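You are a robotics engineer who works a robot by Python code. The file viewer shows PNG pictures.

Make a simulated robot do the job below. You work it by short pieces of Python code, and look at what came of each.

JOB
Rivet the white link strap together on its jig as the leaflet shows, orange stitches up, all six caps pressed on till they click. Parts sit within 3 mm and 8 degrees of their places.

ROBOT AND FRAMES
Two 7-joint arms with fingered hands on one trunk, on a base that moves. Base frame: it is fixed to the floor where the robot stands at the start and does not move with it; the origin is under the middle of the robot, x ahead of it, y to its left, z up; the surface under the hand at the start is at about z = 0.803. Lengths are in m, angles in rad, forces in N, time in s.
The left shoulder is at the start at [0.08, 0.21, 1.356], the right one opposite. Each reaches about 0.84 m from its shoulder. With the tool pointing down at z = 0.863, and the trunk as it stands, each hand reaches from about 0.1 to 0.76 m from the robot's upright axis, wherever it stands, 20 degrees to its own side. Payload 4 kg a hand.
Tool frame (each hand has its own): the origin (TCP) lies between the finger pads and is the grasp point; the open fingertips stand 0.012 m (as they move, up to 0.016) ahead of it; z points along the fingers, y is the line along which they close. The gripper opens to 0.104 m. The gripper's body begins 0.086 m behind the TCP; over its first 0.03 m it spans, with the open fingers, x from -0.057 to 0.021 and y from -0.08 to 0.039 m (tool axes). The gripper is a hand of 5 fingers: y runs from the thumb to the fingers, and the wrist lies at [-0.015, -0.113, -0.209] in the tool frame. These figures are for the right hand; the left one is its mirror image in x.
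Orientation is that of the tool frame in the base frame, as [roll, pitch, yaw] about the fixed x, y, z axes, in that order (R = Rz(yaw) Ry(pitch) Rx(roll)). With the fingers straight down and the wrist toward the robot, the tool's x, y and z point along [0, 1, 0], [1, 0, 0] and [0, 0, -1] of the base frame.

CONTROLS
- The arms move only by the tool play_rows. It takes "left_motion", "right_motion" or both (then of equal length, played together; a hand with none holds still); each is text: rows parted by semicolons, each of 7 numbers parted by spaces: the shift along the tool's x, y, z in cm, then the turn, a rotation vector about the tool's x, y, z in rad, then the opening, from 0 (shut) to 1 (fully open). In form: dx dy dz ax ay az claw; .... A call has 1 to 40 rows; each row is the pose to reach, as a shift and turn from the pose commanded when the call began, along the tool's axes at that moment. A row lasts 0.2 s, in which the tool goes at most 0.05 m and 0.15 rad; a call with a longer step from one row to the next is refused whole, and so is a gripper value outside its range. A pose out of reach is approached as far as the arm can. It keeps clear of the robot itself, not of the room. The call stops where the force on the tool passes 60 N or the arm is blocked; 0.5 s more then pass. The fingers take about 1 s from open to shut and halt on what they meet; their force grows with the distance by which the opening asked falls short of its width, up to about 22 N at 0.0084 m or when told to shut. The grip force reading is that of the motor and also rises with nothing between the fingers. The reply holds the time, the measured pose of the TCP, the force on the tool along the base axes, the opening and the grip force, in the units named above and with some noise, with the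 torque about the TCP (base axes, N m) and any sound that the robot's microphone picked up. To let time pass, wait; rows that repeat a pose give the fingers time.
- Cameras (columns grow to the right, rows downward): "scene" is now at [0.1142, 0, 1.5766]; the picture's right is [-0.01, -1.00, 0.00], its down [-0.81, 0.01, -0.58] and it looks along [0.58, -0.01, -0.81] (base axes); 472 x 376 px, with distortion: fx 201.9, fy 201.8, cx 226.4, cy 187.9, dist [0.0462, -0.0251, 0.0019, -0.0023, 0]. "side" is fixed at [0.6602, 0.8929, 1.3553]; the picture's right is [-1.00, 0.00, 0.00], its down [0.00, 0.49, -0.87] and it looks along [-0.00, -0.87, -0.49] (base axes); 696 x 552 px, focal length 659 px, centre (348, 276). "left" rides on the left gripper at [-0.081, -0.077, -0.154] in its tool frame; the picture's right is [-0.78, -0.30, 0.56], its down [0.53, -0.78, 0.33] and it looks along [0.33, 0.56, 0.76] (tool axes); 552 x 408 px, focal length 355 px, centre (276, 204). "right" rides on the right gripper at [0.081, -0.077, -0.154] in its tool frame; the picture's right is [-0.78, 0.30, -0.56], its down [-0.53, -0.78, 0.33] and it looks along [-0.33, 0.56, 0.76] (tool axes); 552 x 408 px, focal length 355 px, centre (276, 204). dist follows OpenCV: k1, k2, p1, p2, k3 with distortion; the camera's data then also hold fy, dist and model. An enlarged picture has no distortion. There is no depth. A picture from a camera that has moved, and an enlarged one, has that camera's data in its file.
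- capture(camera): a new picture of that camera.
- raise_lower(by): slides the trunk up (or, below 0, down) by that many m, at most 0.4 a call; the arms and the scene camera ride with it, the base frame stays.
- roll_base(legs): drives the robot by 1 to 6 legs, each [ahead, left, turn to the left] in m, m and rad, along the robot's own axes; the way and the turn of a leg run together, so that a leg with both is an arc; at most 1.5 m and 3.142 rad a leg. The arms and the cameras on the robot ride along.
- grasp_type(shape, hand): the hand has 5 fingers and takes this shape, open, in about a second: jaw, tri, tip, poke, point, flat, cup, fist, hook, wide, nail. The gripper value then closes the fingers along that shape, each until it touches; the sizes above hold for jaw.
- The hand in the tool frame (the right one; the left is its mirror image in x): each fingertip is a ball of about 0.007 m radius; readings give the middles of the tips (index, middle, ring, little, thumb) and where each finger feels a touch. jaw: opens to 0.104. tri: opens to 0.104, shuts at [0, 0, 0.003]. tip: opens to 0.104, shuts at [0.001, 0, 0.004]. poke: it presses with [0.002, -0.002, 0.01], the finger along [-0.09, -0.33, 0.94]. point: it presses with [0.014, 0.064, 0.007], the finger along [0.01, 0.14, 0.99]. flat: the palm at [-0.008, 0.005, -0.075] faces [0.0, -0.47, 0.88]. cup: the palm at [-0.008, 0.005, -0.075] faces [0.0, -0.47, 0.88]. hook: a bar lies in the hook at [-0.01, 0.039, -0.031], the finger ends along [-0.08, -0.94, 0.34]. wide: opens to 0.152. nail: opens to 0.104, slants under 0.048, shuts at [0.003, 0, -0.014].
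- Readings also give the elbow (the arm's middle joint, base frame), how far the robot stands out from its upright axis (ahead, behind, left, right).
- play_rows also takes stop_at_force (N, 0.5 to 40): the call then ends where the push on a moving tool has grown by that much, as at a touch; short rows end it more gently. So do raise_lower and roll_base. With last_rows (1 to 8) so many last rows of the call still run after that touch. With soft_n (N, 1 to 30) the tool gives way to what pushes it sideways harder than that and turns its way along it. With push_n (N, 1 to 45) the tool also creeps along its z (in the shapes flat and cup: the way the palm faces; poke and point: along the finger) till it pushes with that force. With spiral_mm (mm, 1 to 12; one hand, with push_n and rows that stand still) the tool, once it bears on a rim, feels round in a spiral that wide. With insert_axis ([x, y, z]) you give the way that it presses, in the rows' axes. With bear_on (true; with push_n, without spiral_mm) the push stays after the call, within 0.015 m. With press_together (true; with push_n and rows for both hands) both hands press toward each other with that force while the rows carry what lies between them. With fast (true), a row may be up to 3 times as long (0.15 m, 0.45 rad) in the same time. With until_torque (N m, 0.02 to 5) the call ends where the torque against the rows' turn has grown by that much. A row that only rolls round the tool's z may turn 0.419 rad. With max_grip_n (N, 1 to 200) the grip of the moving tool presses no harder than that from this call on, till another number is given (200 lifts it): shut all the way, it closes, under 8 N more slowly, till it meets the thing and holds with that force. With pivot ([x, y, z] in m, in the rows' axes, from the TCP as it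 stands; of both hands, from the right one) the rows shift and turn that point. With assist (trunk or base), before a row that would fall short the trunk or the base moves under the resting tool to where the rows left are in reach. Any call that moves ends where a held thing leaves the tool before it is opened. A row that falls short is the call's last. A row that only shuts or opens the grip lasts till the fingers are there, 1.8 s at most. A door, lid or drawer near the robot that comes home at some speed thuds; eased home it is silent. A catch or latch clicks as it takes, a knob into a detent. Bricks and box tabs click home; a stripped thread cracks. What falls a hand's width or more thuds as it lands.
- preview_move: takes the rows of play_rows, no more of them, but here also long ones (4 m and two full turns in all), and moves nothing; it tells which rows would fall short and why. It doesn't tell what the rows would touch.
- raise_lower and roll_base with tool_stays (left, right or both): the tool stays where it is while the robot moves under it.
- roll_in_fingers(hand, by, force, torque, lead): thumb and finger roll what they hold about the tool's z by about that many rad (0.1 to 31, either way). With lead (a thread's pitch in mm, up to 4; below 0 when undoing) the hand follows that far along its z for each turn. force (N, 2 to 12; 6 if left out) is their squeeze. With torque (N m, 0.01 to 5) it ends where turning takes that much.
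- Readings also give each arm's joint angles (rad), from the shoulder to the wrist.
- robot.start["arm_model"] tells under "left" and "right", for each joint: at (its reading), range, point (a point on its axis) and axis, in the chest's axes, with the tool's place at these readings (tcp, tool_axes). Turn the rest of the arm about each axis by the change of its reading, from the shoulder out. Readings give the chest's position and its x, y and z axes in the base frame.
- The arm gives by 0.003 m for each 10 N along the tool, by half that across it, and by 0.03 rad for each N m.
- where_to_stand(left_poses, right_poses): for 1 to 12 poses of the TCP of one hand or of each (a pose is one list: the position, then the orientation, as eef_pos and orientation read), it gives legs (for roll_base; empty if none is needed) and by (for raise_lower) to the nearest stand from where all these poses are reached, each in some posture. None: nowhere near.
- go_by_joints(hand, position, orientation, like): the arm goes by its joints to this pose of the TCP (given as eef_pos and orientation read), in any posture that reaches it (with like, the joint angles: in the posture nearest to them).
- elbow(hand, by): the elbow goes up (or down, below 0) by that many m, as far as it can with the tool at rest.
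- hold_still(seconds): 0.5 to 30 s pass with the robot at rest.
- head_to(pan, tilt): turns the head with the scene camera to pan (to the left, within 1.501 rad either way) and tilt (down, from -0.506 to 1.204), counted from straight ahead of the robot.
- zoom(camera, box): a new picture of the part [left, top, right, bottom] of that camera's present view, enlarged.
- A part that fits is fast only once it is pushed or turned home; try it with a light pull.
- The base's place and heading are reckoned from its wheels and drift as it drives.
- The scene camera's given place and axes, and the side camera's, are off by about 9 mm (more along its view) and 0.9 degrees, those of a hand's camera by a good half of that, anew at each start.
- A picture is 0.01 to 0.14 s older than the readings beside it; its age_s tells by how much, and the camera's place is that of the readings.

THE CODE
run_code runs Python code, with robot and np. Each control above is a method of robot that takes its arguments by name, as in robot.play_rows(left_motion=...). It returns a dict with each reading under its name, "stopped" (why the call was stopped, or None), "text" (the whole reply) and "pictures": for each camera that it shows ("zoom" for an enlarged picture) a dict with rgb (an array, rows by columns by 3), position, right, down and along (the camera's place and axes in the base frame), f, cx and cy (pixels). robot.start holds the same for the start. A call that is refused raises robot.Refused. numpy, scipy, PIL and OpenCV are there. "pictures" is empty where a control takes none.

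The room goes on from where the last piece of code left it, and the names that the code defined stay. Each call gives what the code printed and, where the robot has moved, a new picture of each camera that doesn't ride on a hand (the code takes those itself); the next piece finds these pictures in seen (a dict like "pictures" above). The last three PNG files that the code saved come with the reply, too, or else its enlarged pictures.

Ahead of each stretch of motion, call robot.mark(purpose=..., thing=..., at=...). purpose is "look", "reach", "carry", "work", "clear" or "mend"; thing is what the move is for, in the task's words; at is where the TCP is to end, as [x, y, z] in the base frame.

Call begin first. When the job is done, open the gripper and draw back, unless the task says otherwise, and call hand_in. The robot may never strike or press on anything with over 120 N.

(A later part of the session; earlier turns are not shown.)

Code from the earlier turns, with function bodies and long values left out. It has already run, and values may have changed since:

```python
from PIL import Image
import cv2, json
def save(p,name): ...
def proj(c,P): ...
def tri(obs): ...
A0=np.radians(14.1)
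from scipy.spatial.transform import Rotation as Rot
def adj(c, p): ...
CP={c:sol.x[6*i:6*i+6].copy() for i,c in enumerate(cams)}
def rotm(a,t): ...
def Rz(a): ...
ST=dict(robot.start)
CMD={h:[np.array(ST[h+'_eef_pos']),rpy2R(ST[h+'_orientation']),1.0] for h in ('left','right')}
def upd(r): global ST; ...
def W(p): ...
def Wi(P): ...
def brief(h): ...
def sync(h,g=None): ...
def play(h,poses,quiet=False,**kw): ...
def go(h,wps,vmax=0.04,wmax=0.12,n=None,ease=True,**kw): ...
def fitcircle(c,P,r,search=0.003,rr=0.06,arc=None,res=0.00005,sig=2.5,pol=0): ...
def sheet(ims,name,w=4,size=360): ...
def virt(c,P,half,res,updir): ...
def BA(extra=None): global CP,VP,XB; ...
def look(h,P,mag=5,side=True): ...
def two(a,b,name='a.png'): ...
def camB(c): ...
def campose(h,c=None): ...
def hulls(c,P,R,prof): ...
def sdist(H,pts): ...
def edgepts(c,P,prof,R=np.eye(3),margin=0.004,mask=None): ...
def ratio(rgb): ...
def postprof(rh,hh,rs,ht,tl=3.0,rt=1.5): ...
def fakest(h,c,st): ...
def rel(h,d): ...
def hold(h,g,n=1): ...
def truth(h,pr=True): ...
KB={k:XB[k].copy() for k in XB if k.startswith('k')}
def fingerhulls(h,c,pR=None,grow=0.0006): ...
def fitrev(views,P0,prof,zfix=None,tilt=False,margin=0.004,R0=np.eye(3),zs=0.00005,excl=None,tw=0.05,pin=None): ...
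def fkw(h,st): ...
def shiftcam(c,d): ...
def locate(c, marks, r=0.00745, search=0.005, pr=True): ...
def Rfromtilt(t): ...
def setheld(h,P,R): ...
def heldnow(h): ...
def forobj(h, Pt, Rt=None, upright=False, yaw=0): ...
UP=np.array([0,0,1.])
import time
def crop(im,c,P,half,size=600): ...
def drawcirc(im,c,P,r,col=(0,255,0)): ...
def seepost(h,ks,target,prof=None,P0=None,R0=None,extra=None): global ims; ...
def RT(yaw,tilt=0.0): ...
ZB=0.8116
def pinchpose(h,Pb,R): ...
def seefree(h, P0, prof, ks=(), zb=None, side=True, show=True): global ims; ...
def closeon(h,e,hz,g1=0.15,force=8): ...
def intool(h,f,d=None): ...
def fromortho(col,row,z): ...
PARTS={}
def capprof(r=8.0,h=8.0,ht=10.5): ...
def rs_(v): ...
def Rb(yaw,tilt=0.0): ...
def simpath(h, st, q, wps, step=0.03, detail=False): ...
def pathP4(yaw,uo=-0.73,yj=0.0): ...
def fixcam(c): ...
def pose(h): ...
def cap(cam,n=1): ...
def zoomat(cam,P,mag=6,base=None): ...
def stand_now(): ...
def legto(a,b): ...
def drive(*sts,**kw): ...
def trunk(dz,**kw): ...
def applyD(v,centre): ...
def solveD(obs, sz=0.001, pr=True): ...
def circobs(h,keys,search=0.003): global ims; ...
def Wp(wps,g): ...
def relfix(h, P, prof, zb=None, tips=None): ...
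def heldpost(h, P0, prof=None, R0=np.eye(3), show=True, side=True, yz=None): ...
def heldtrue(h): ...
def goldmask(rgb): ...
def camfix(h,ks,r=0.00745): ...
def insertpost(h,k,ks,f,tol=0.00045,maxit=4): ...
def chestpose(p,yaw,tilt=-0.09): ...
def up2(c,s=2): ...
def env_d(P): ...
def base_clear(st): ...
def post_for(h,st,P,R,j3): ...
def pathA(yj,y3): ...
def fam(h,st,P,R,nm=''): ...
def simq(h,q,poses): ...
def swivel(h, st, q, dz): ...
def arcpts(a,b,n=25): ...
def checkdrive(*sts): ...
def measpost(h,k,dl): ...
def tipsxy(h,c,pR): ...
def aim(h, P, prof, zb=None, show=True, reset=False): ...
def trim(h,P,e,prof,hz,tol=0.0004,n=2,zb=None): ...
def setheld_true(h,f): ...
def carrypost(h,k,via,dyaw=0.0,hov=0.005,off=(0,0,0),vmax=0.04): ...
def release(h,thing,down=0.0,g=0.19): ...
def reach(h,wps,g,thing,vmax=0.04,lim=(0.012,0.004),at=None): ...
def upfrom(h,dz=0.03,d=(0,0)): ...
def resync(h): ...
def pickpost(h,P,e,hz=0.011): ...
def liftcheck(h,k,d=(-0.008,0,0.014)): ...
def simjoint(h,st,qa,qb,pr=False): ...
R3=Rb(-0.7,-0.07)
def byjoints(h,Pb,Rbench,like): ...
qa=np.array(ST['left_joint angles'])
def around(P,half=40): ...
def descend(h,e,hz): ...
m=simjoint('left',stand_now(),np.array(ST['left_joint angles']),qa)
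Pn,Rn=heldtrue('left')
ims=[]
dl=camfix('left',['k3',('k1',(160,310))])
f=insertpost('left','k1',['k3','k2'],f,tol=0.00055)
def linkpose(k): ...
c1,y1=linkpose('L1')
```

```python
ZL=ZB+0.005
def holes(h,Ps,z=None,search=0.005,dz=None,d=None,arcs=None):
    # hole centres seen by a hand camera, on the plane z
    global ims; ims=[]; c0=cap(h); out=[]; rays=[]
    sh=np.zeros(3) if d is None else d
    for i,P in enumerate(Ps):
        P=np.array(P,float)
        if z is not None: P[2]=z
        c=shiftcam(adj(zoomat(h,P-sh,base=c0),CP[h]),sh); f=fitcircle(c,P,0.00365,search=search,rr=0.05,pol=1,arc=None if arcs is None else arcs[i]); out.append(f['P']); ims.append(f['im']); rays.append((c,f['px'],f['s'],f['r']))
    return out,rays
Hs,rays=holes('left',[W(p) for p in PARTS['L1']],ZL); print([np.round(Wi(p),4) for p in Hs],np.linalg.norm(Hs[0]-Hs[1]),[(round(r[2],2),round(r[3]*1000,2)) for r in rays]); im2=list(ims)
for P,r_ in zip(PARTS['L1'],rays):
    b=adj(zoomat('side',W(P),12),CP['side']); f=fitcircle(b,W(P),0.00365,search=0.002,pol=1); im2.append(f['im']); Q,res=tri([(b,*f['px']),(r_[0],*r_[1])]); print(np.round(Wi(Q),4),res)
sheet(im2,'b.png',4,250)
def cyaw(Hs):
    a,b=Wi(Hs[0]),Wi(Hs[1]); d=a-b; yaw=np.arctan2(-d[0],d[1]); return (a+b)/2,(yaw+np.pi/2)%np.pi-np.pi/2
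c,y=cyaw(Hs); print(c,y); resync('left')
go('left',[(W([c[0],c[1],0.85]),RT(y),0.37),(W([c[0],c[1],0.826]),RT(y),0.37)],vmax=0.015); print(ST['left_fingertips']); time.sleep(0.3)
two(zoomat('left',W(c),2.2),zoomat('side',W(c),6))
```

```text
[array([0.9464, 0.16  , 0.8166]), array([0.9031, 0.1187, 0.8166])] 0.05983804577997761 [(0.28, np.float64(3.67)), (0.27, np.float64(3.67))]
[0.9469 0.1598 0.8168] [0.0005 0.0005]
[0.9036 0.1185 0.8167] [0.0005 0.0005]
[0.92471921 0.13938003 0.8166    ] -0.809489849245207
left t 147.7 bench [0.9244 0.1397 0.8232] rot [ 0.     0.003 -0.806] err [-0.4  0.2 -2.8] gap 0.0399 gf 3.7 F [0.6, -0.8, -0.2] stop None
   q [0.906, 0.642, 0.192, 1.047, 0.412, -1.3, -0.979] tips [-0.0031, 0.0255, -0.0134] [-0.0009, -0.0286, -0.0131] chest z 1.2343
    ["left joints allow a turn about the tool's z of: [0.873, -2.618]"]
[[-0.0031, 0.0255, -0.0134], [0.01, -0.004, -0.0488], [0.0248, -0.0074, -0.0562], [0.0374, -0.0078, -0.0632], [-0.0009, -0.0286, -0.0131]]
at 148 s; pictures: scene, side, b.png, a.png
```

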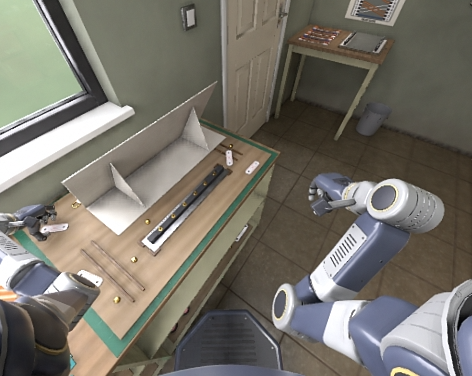

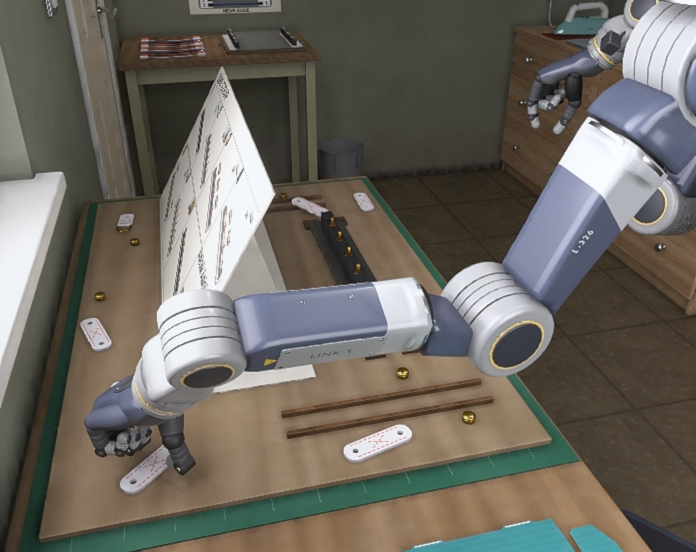

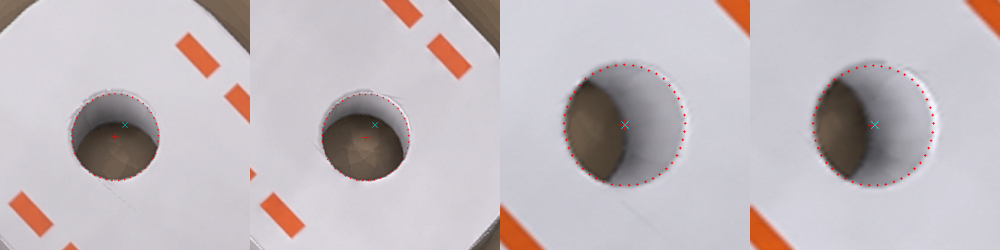

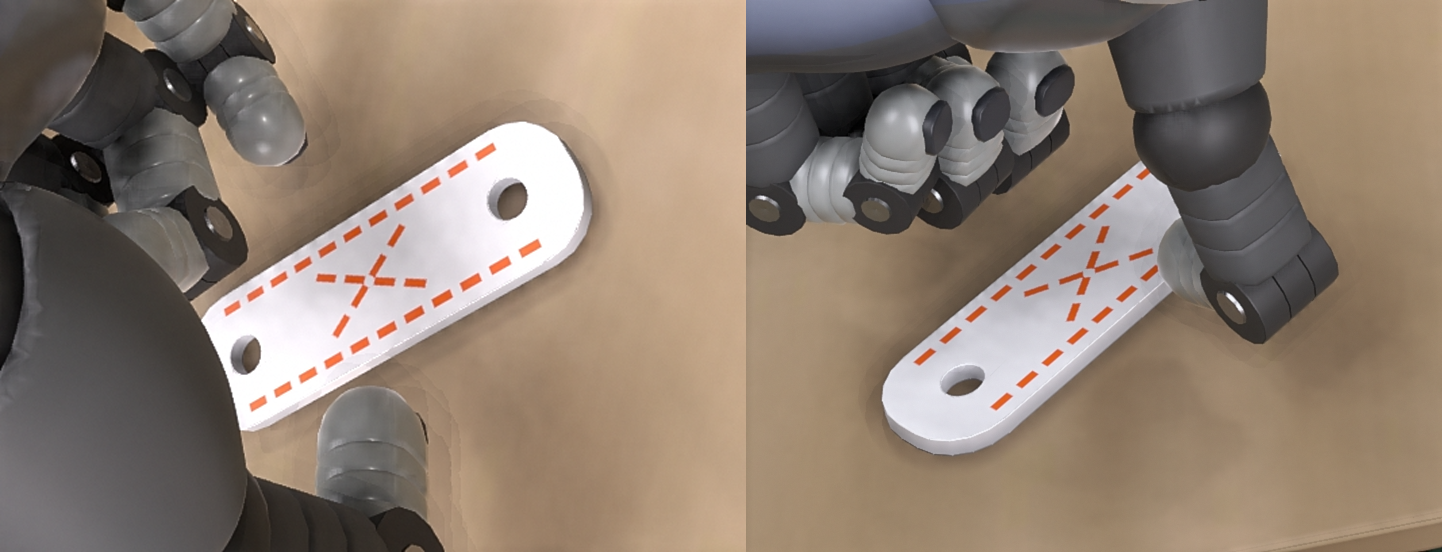

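```python
NP={'left':np.array([-0.0025,-0.0015,0]),'right':np.array([0.002,-0.0015,0])}
def linktool(h,Hs0,z=None,d=None,**k):
    Hs,rays=holes(h,Hs0,ZL if z is None else z,d=d,**k); p_,R_=campose(h)
    if d is not None: p_=p_+d
    T=[R_.T@(P-p_) for P in Hs]; print('   holes in tool',np.round(np.array(T)*1000,2).tolist(),'pitch %.2f'%(np.linalg.norm(Hs[0]-Hs[1])*1000),'score',[round(r[2],2) for r in rays]); return Hs,T
Hs,T=linktool('left',Hs)
mid=(T[0]+T[1])/2; R=CMD['left'][1]; dxy=R@((mid-NP['left'])*[1,1,0]); print(dxy)
p1=CMD['left'][0]+dxy-(campose('left')[0][2]-ZB-0.008)*UP
play('left',[(p1,R,0.37)],quiet=True)
play('left',hold('left',0.37,4),push_n=3); print(ST['text'][-300:])
two(zoomat('left',W(c),2.2),zoomat('side',W(c),6))
```

```text
holes in tool [[29.79, 0.34, 7.73], [-30.01, 0.07, 7.79]] pitch 59.80 score [0.23, 0.24]
[0.00271816 0.00111002 0.        ]
left t 149.6 bench [0.9277 0.1402 0.8162] rot [ 0.     0.003 -0.806] err [0. 0. 0.] gap 0.0387 gf 0.0 F [0.0, -0.7, 0.4] stop None
   q [0.908, 0.649, 0.192, 1.005, 0.415, -1.267, -0.997] tips [-0.0015, 0.0266, -0.014] [-0.0016, -0.0275, -0.0156] chest z 1.2343
    ["left joints allow a turn about the tool's z of: [0.873, -2.443]"]
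, -2.443]
trunk travel left (down, up): [-0.61, 0.23]
robot x, y, heading: [0.1607, 0.1931, -0.705]
stands out: [0.51, 0.27, 0.667, 0.313]
chest position: [0.166, 0.1948, 1.2343]
chest axes: [[0.7629, -0.6465, -0.0019], [0.6465, 0.7629, -0.001], [0.0021, -0.0005, 1.0]]
head pan, tilt: [-0.01, 0.944]
at 150 s; pictures: scene, side, a.png
```

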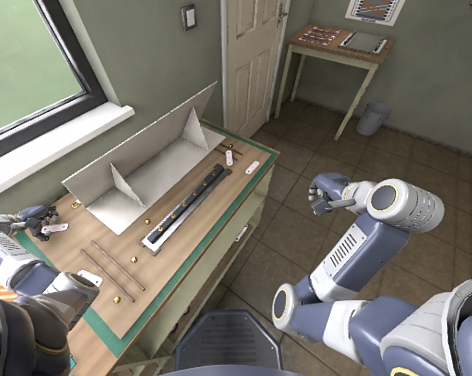

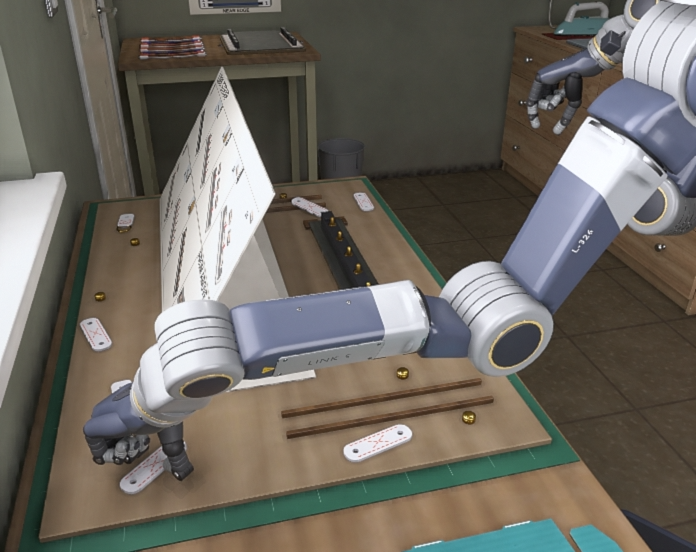

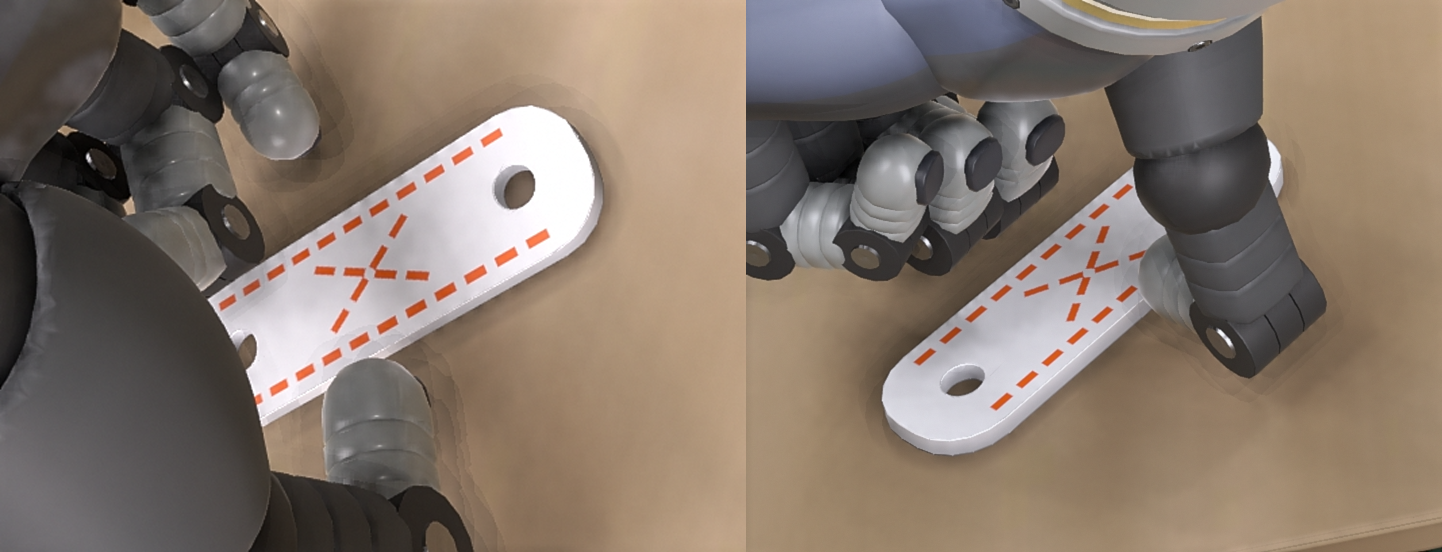

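```python
import inspect
save(cap('left'),'a.png'); save(cap('side'),'b.png'); save(cap('scene'),'c.png')
print(ST['text'])
```

```text
time_s: 149.6
left_eef_pos: [0.8876, 0.3682, 0.8162]
left_orientation: [-3.139, 0.001, 1.004]
left_wrist_force: [0.0, -0.7, 0.4]
left_mean force: [0.29, -0.09, 0.01]
left_wrist_torque: [0.02, -0.01, 0.02]
left_finger_gap: 0.0387
left_gripper_force: 0.0
left_shape: nail
left_fingertips: [[-0.0015, 0.0266, -0.014], [0.0089, -0.0038, -0.0464], [0.0253, -0.0068, -0.0549], [0.0365, -0.0083, -0.0629], [-0.0016, -0.0275, -0.0156]]
left_joint angles: [0.908, 0.649, 0.192, 1.005, 0.415, -1.267, -0.997]
left_elbow: [0.5219, 0.3328, 0.9846]
right_eef_pos: [0.3141, -0.2435, 1.0092]
right_orientation: [3.05, -0.003, 0.966]
right_wrist_force: [0.2, -1.1, -0.4]
right_mean force: [0.11, -0.07, 0.0]
right_wrist_torque: [-0.02, -0.02, 0.04]
right_finger_gap: 0.0264
right_gripper_force: 0.1
right_shape: tip
right_fingertips: [[0.0003, 0.0195, 0.0042], [-0.0084, -0.0043, -0.047], [-0.025, -0.0072, -0.0565], [-0.0366, -0.008, -0.0627], [0.0003, -0.0205, 0.0029]]
right_joint angles: [-0.454, 0.368, 0.817, 2.342, 0.082, -1.937, -0.461]
right_elbow: [0.1827, -0.0268, 0.9498]
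left joints allow a turn about the tool's z of: [0.873, -2.443]
trunk travel left (down, up): [-0.61, 0.23]
robot x, y, heading: [0.1607, 0.1931, -0.705]
stands out: [0.51, 0.27, 0.667, 0.313]
chest position: [0.166, 0.1948, 1.2343]
chest axes: [[0.7629, -0.6465, -0.0019], [0.6465, 0.7629, -0.001], [0.0021, -0.0005, 1.0]]
head pan, tilt: [-0.01, 0.944]
at 150 s; pictures: a.png, b.png, c.png
```

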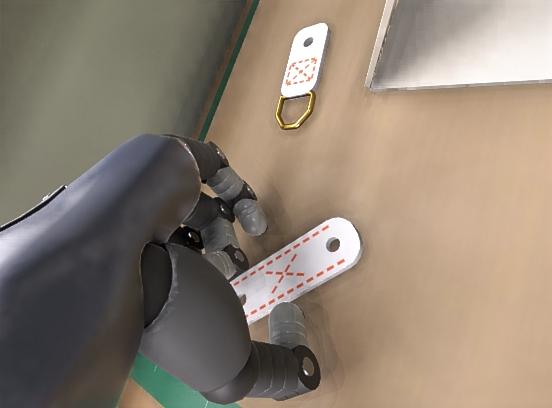

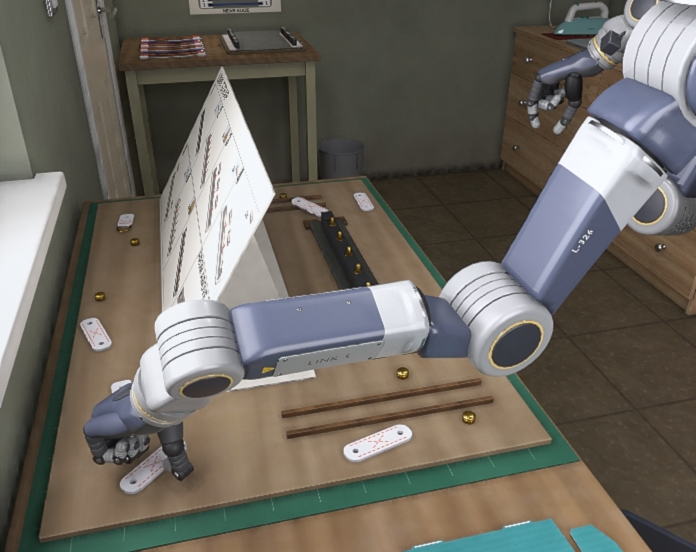

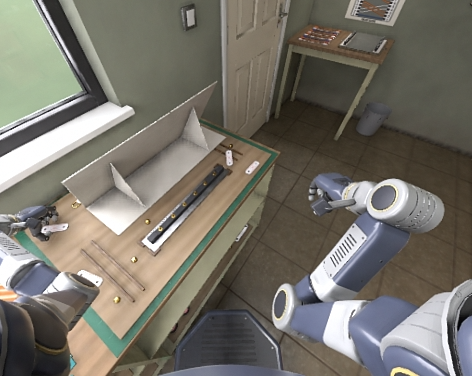

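```python
h='left'
r=play(h,hold(h,0.37,5),push_n=3)
print(r['text'][:200]); print([l for l in r['text'].split('\n') if 'touch' in l or 'mean' in l])
c=cap('left'); two(zoomat('left',W([0.9277,0.1402,0.8162]),2.2),zoomat('side',W([0.9277,0.1402,0.8262]),5),'a.png')
```

```text
left t 151.0 bench [0.9286 0.1396 0.8089] rot [ 0.     0.003 -0.806] err [0. 0. 0.] gap 0.0387 gf 0.0 F [-0.1, 0.4, 0.9] stop None
   q [0.908, 0.644, 0.194, 0.993, 0.419, -1.251, -1.005] tips [-0.0015, 0.0266, -0.014] [-0.0016, -0.0275, -0.0156] chest z 1.2343
    ["left joints allow a turn about the tool's z of: [0.873, -2.443]"]
time_s: 151.0
left_eef_pos: [0.8886, 0.3678, 0.8089]
left_orientation: [-3.139, 0.001, 1.004]
left_wrist_force: [-0.1, 0.4, 0.9]
left_mean force: [0.02, 0.03, -0.19]
left_wrist_torque: [-0.03, -0.01, 
['left_mean force: [0.02, 0.03, -0.19]', 'right_mean force: [-0.16, -0.18, -0.12]']
at 151 s; pictures: scene, side, a.png
```

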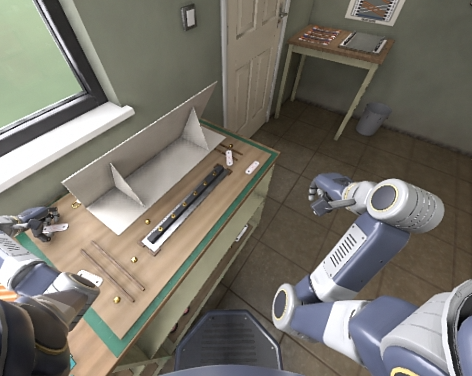

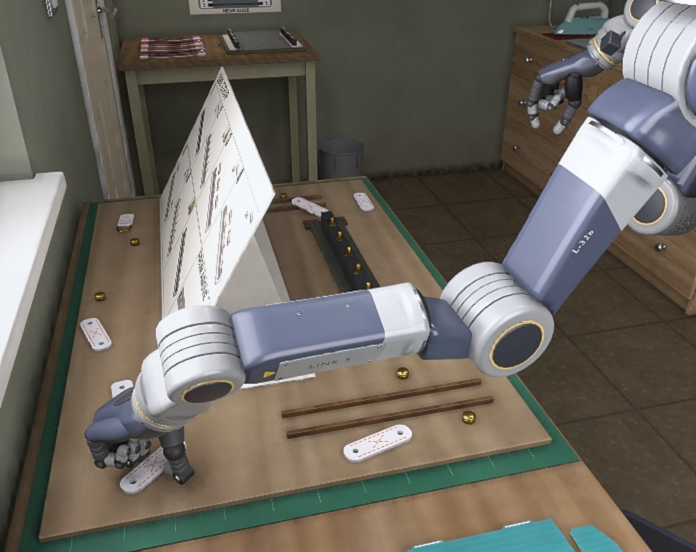

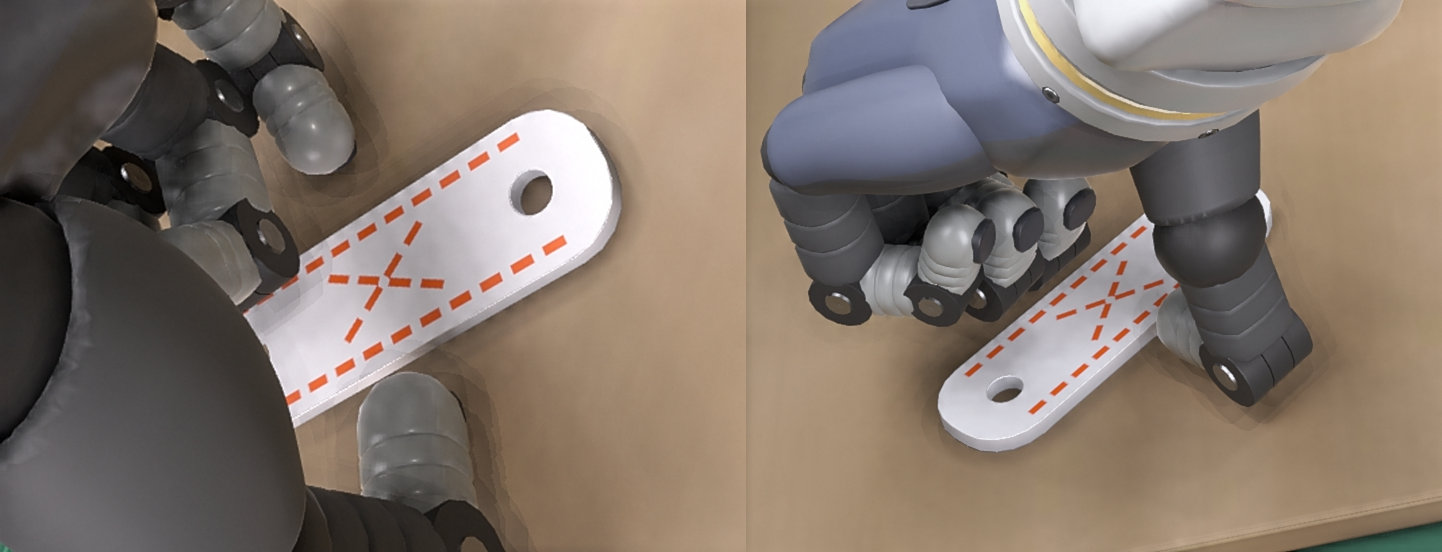

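```python
r=play(h,hold(h,0.37,6),push_n=3)
print([l for l in r['text'].split('\n') if 'touch' in l or 'mean' in l])
c=cap('left'); two(zoomat('left',W([0.9277,0.1402,0.8162]),2.2),zoomat('side',W([0.9277,0.1402,0.8262]),5),'a.png')
```

```text
left t 152.4 bench [0.9285 0.1397 0.8052] rot [-0.    -0.001 -0.802] err [0. 0. 0.] gap 0.0389 gf 0.1 F [0.8, 0.0, 3.4] stop None
   q [0.909, 0.642, 0.195, 0.979, 0.422, -1.237, -1.014] tips [-0.0024, 0.026, -0.0141] [-0.0016, -0.0275, -0.0156] chest z 1.2342
    ['left_touch: [[-0.0048, 0.0227, -0.0069], -, -, -, [0.0012, -0.0246, -0.0072]]', "left joints allow a turn about the tool's z of: [0.873, -2.443]"]
['left_mean force: [-0.17, -0.08, 0.97]', 'left_touch: [[-0.0048, 0.0227, -0.0069], -, -, -, [0.0012, -0.0246, -0.0072]]', 'right_mean force: [0.15, 0.03, -0.07]']
at 152 s; pictures: scene, side, a.png
```

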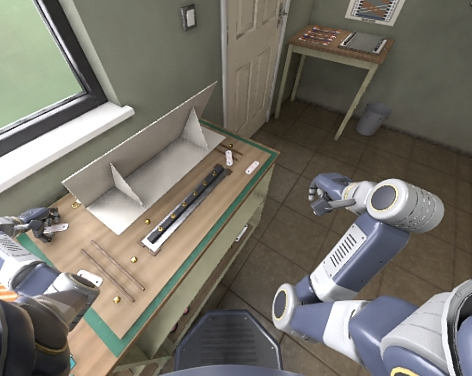

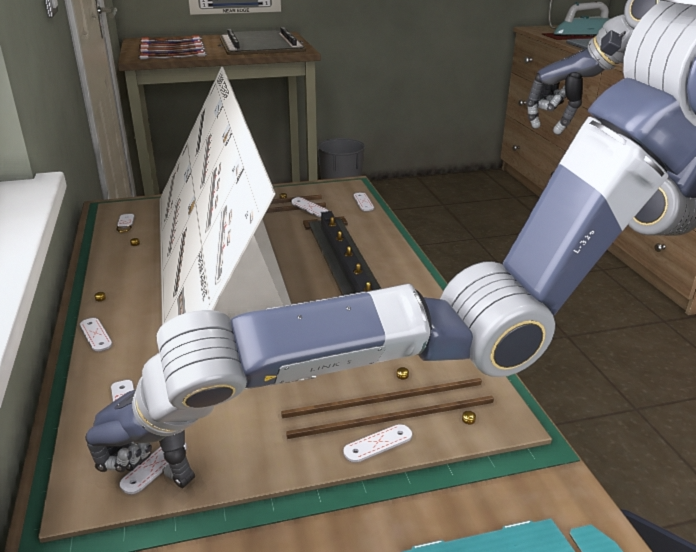

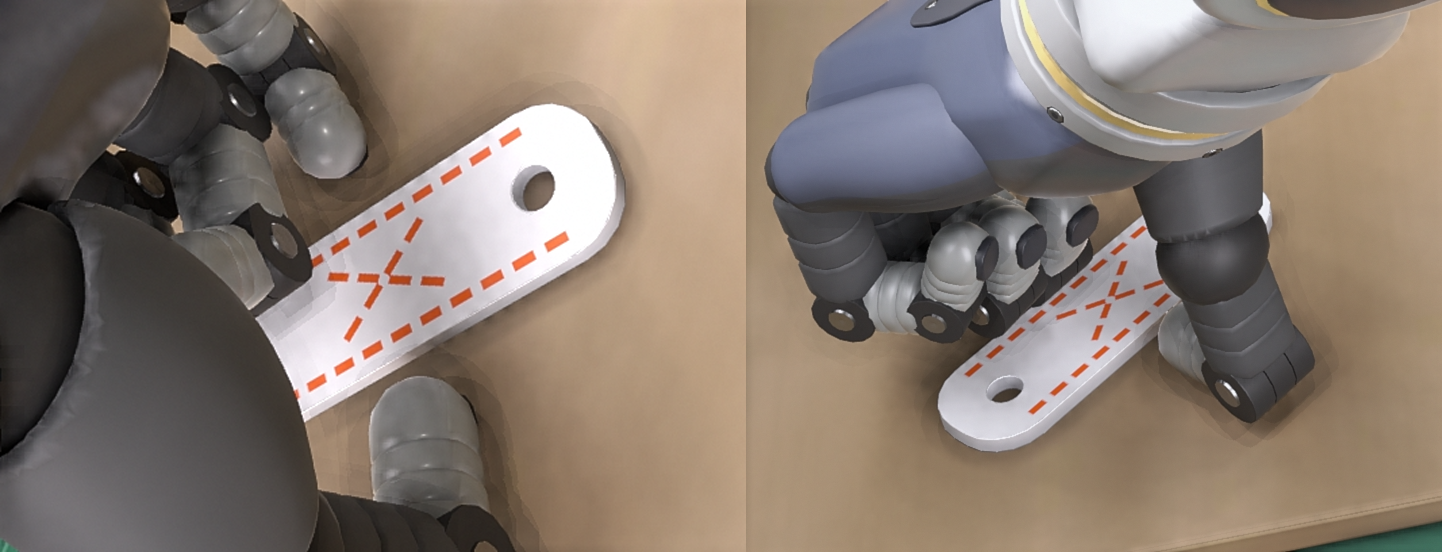

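```python
r=play(h,hold(h,0.0,1),push_n=3,max_grip_n=5)
print([l for l in r['text'].split('\n') if 'touch' in l or 'mean' in l])
c=cap('left'); two(zoomat('left',W([0.9277,0.1402,0.8162]),2.2),zoomat('side',W([0.9277,0.1402,0.8262]),5),'a.png')
```

```text
left t 153.1 bench [0.929  0.1394 0.8051] rot [ 0.001 -0.001 -0.804] err [0. 0. 0.] gap 0.028 gf 0.0 F [1.3, 0.4, 2.8] stop None
   q [0.909, 0.642, 0.195, 0.977, 0.424, -1.237, -1.014] tips [-0.0029, 0.0188, -0.0136] [-0.0019, -0.0215, -0.0151] chest z 1.2341
    ['left_touch: [[-0.0057, 0.015, -0.0072], -, -, -, [0.0006, -0.0234, -0.0066]]', "left joints allow a turn about the tool's z of: [0.873, -2.443]"]
['left_touch: [[-0.0057, 0.015, -0.0072], -, -, -, [0.0006, -0.0234, -0.0066]]']
at 153 s; pictures: scene, side, a.png
```

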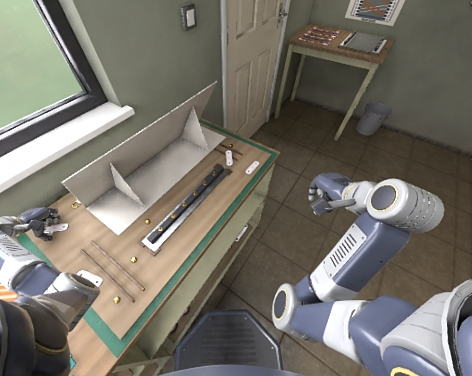

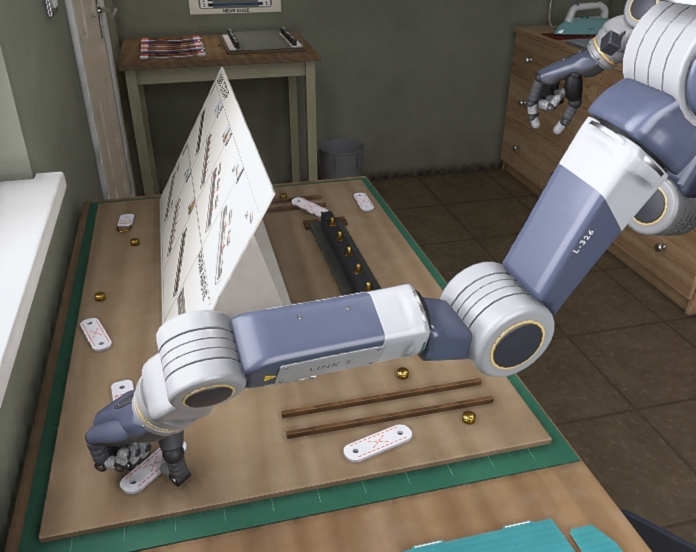

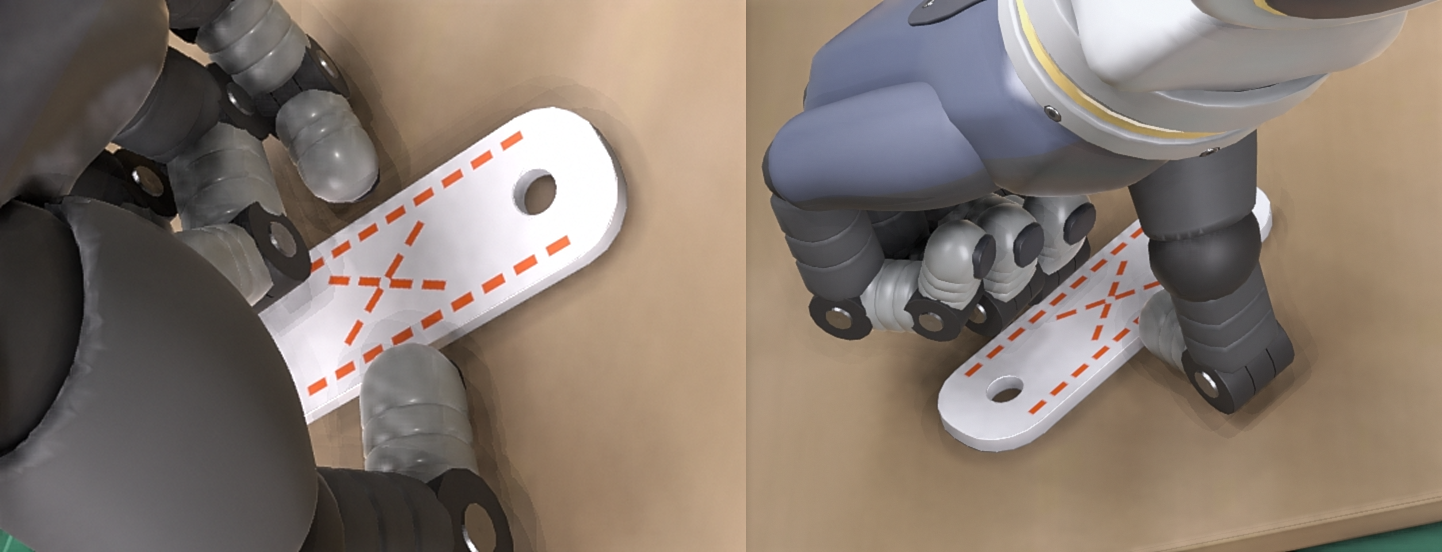

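```python
r=play(h,hold(h,0.0,4),push_n=3,max_grip_n=5)
c=cap('left'); two(zoomat('left',W([0.9277,0.1402,0.8162]),2.2),zoomat('side',W([0.9277,0.1402,0.8262]),5),'a.png')
```

```text
left t 154.3 bench [0.9279 0.14   0.8058] rot [ 0.001 -0.002 -0.803] err [0. 0. 0.] gap 0.0207 gf 5.0 F [0.2, 0.7, 3.1] stop None
   q [0.909, 0.644, 0.195, 0.979, 0.422, -1.239, -1.012] tips [-0.0027, 0.017, -0.0125] [-0.0024, -0.0195, -0.0152] chest z 1.2341
    ['left_touch: [[-0.0011, 0.0122, -0.0094], -, -, -, [-0.0004, -0.014, -0.0089]]', "left joints allow a turn about the tool's z of: [0.873, -2.443]"]
at 154 s; pictures: scene, side, a.png
```

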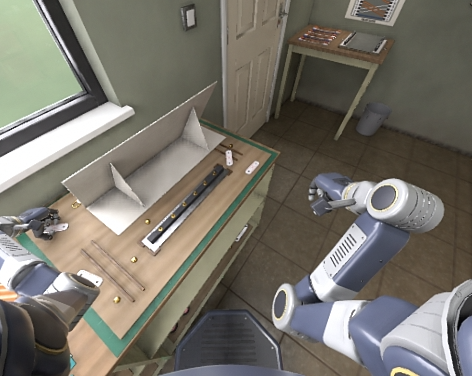

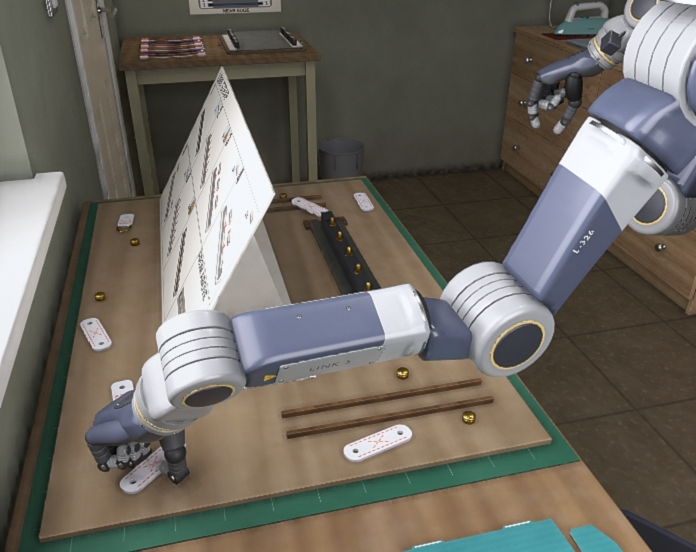

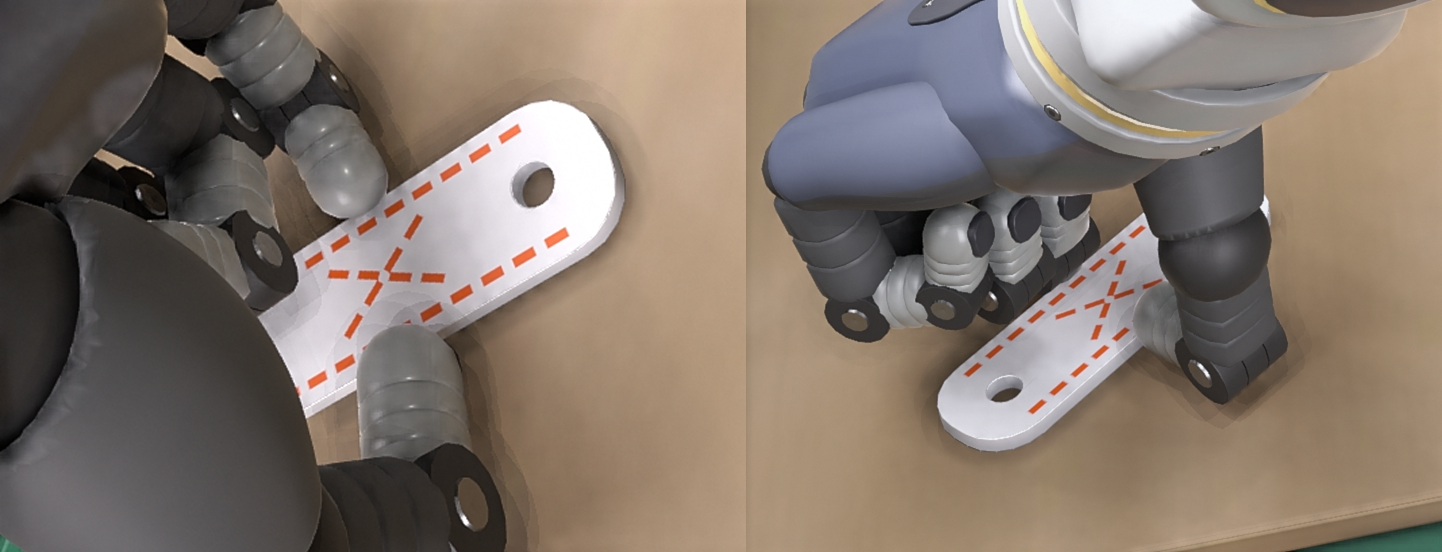

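```python
robot.mark(purpose='carry',thing='link',at=list((KB['k5']+KB['k6'])/2+[0,0,0.0]))
p0,R0_,_=CMD[h]
r=play(h,[(p0+UP*z,R0_,0) for z in (0.004,0.012,0.02,0.028)])
time.sleep(0.3)
P=CMD[h][0]+0.011*UP
two(zoomat('left',P,2.2),zoomat('side',P,5),'a.png')
```

```text
left t 155.4 bench [0.9277 0.1414 0.8318] rot [ 0.002  0.001 -0.806] err [-0.5  1.3 -2. ] gap 0.0198 gf 4.7 F [-0.3, 0.6, 0.9] stop None
   q [0.908, 0.653, 0.19, 1.054, 0.408, -1.314, -0.97] tips [-0.0027, 0.017, -0.0125] [-0.002, -0.0192, -0.0142] chest z 1.235
    ['left_touch: [[0.0011, 0.0114, -0.0082], -, -, -, [0.0002, -0.0138, -0.0068]]', "left joints allow a turn about the tool's z of: [0.873, -2.618]"]
at 155 s; pictures: scene, side, a.png
```

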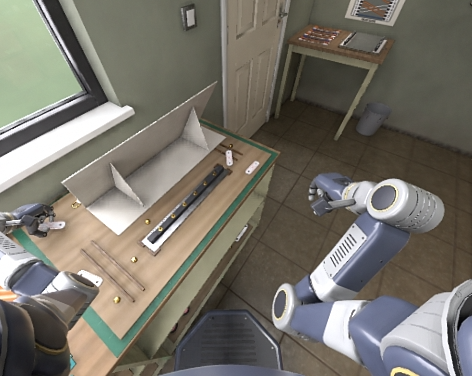

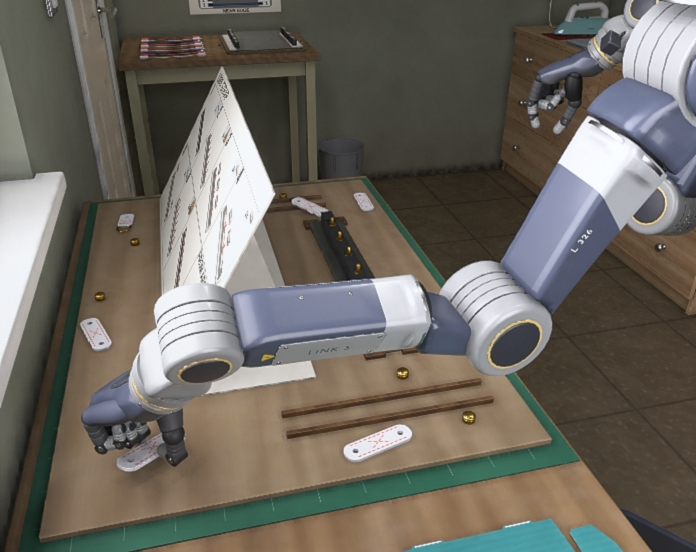

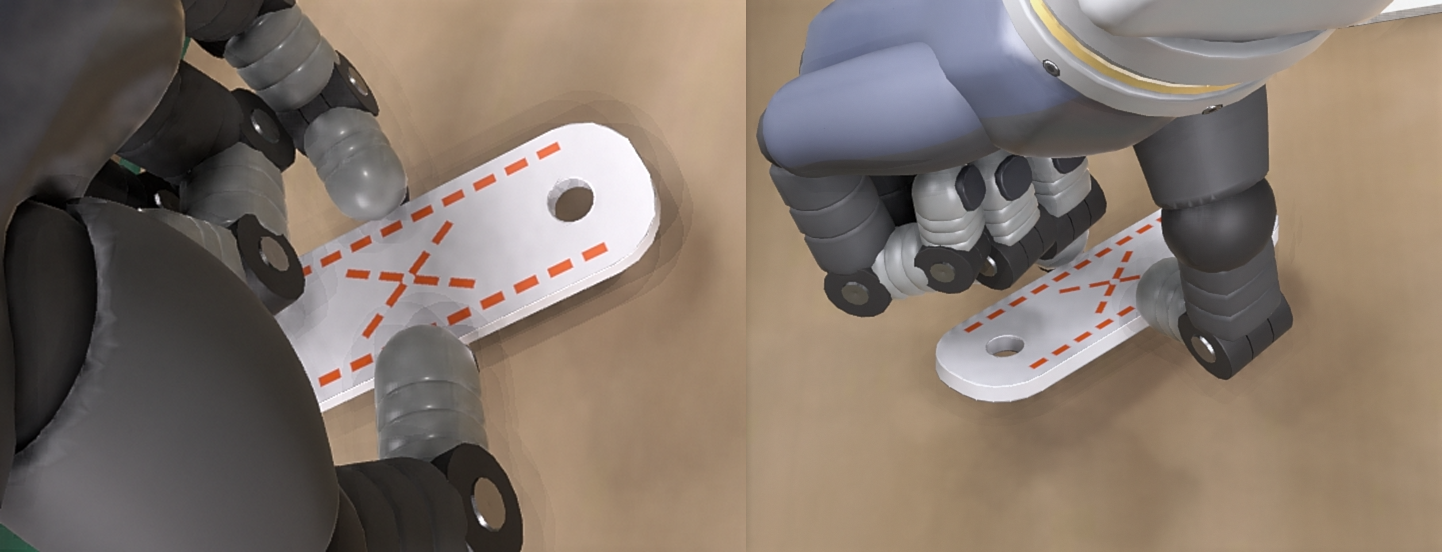

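```python
def planeview(c,P,R,hx=0.055,hy=0.022,res=0.0001):
    # picture of the plane through P with axes R[:,0] (to the right), R[:,1] (up)
    xs=np.arange(-hx,hx+1e-9,res); ys=np.arange(hy,-hy-1e-9,-res); X,Y=np.meshgrid(xs,ys)
    Q=P+X[...,None]*R[:,0]+Y[...,None]*R[:,1]-c['position']; z=Q@c['along']
    u=c['cx']+c['f']*(Q@c['right'])/z-0.5; v=c['cy']+c['f']*(Q@c['down'])/z-0.5
    return cv2.remap(c['rgb'],u.astype(np.float32),v.astype(np.float32),cv2.INTER_CUBIC)
def flatR(a,b):
    x=(a-b)/np.linalg.norm(a-b); y=np.cross(UP,x); y/=np.linalg.norm(y); return np.array([x,y,np.cross(x,y)]).T
a,b=[W(np.r_[p[:2],ZL]) for p in PARTS['L2']]
cs=adj(zoomat('side',(a+b)/2,6),CP['side'])
fa=fitcircle(cs,a,0.00365,0.005,0.05,pol=1); fb=fitcircle(cs,b,0.00365,0.005,0.05,pol=1); a,b=fa['P'],fb['P']; print(Wi(a),Wi(b),np.linalg.norm(a-b))
T2im=planeview(cs,(a+b)/2,flatR(a,b)); Image.fromarray(T2im).save('a.png'); save(cs,'b.png')
```

```text
[0.70621611 0.17458306 0.8166    ] [0.64855324 0.1594183  0.8166    ] 0.059623627669458404
at 155 s; pictures: a.png, b.png
```

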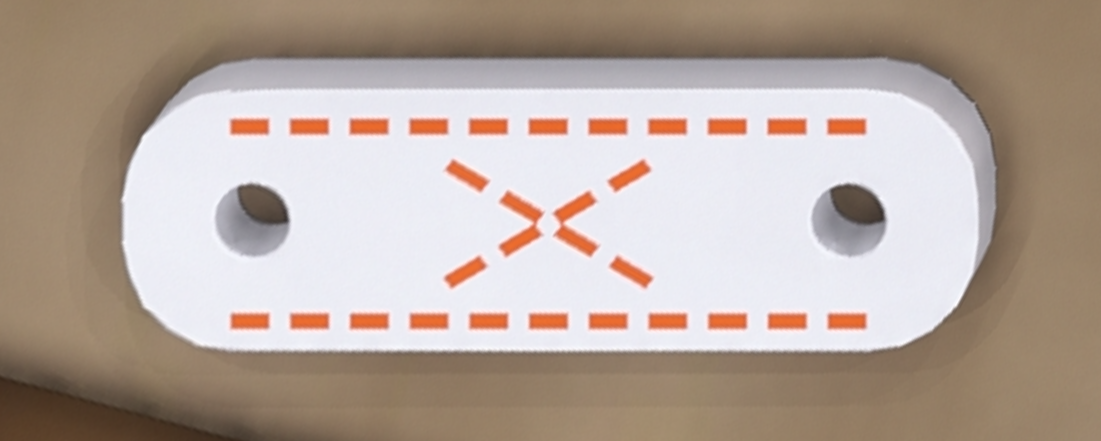

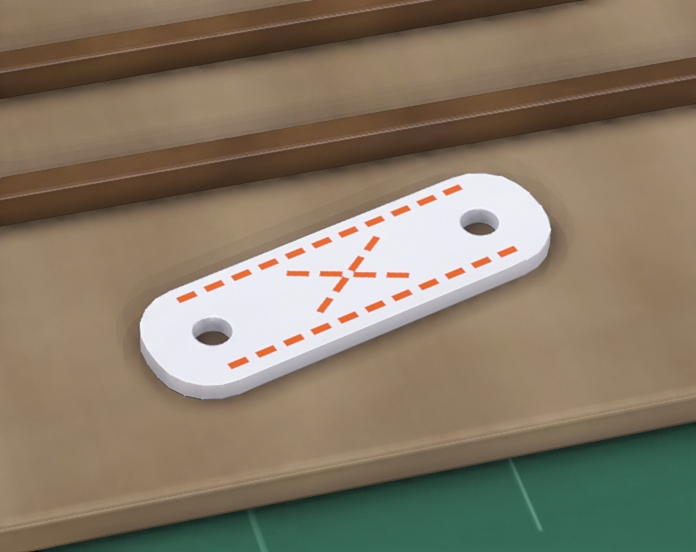

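```python
from scipy.optimize import least_squares
DASH=np.array([[x,y,0.00025] for y in (-0.00975,0.00975) for x in np.arange(-0.03,0.0301,0.006)]+[[sx*0.0081,sy*0.00485,0.00025] for sx in (-1,1) for sy in (-1,1)])
DAREA=0.0039*0.0014
def blobs(c):
    im=c['rgb'].astype(np.float32); r,g,b=im[...,0],im[...,1],im[...,2]
    o=(r-b)/(r+20); o2=(r-g)/(r+20)
    m=((o>0.42)&(o2>0.27)).astype(np.uint8)
    n,lab,st,cen=cv2.connectedComponentsWithStats(m); out=[]
    for i in range(1,n):
        if st[i,4]>=4: out.append((cen[i,0]+0.5,cen[i,1]+0.5,st[i,4]))
    return np.array(out).reshape(-1,3)
def fitlink(views,P0,R0,model=None,starts=None,flat=False,zfix=None,show=True):
    M=DASH if model is None else model; B=[blobs(c) for c in views]; best=None
    def mk(x,P1,R1):
        if flat: x=x*np.array([1,1,1,0,0,1])
        P=P1+x[:3]
        if zfix is not None: P=np.r_[P[:2],zfix]
        return P,R1@Rot.from_rotvec(x[3:]).as_matrix()
    def match(P,R,tol):
        pr=[]
        for vi,(c,b) in enumerate(zip(views,B)):
            if not len(b): continue
            Q=P+M@R.T; uv=proj(c,Q); dist=np.linalg.norm(P-c['position']); s=c['f']/dist
            ea=DAREA*s*s*abs(R[:,2]@(P-c['position']))/dist/((P-c['position'])@c['along']/dist)**3
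            D=np.linalg.norm(uv[:,None]-b[None,:,:2],axis=2)/s
            for j in range(len(b)):
                i=D[:,j].argmin()
                if D[i,j]<tol and D[i].argmin()==j and 0.6*ea<b[j,2]<1.9*ea: pr.append((vi,i,j,s,b[j,2]/ea))
        return pr
    def res(x,P1,R1,pr):
        P,R=mk(x,P1,R1); return np.r_[np.concatenate([(proj(views[vi],P+R@M[i])-B[vi][j,:2])/s*1000 for vi,i,j,s,_ in pr]),x[:3]*3,x[3:]*0.05]
    for dx,dy,pt,yw in (starts or [(0,0,0,0)]):
        P=P0+R0@np.array([dx,dy,0]); R=R0@rotm([0,0,1],yw)@rotm([0,1,0],pt); pr=[]
        for tol in (0.004,0.003,0.002,0.001,0.0005):
            pr=match(P,R,tol)
            if len(pr)<5: break
            if tol<0.0015:
                am=np.median([p[4] for p in pr]); pr=[p for p in pr if p[4]>0.8*am]
            s=least_squares(res,np.zeros(6),args=(P,R,pr),loss='soft_l1',f_scale=0.2,x_scale=[.001]*3+[.02]*3); P,R=mk(s.x,P,R)
        if len(pr)<5: continue
        e=np.sqrt(np.mean(res(np.zeros(6),P,R,pr)[:-6]**2)); sc=len(pr)-e*15
        if best is None or sc>best['sc']: best=dict(P=P,R=R,n=len(pr),e=e,sc=sc,pr=pr)
    if best is None: return None
    P,R=best['P'],best['R']; best['H']=[P+0.03*R[:,0],P-0.03*R[:,0]]; best['ims']=[]
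    for vi,c in enumerate(views):
        im=c['rgb'].copy()
        for i,q in enumerate(proj(c,P+M@R.T)):
            used=any(p[0]==vi and p[1]==i for p in best['pr']); cv2.circle(im,(int(q[0]),int(q[1])),2,(0,160,0) if used else (0,0,255),-1)
        t=np.arange(0,6.28,0.3)
        for Hh in best['H']:
            for q in proj(c,Hh+0.00365*(np.cos(t)[:,None]*R[:,0]+np.sin(t)[:,None]*R[:,1])): cv2.circle(im,(int(q[0]),int(q[1])),1,(255,0,0),-1)
        best['ims'].append(im)
    if show: print('   link',np.round(Wi(P),4),'yaw %.3f'%np.arctan2(-(Rz(-A0)@R)[0,0],(Rz(-A0)@R)[1,0]),'x up %.1f y up %.1f deg'%(np.degrees(np.arcsin(R[2,0])),np.degrees(np.arcsin(R[2,1]))),'n',best['n'],'e %.3f'%best['e'])
    return best
FLIP=np.diag([1.,-1,-1])
GRID=[(dx,dy,pt,0) for dx in (-0.006,-0.003,0,0.003,0.006) for dy in (-0.003,0,0.003) for pt in (-0.25,0,0.25)]
p_,R_=campose(h); P0=p_+R_@np.array([-0.002,-0.001,-0.009]); R0=R_@FLIP
cl=adj(zoomat(h,P0+R0@[-0.01,0,0],2.8),CP[h]); cs=adj(zoomat('side',P0,6),CP['side'])
f1=fitlink([cl],P0,R0,starts=GRID); f2=fitlink([cs],f1['P'],f1['R'],starts=GRID); f3=fitlink([cl,cs],f1['P'],f1['R'])
two(f1['ims'][0],f2['ims'][0]); print(R_.T@(f1['P']-p_))
```

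```text
link [0.9242 0.1386 0.84  ] yaw -0.805 x up 12.4 y up 0.3 deg n 19 e 0.056
   link [0.9244 0.1369 0.8391] yaw -0.805 x up 12.3 y up 0.1 deg n 17 e 0.040
   link [0.9241 0.1386 0.8404] yaw -0.807 x up 12.6 y up 0.1 deg n 36 e 0.117
[-0.00271697 -0.00131622 -0.00937246]
at 155 s; pictures: a.png
```

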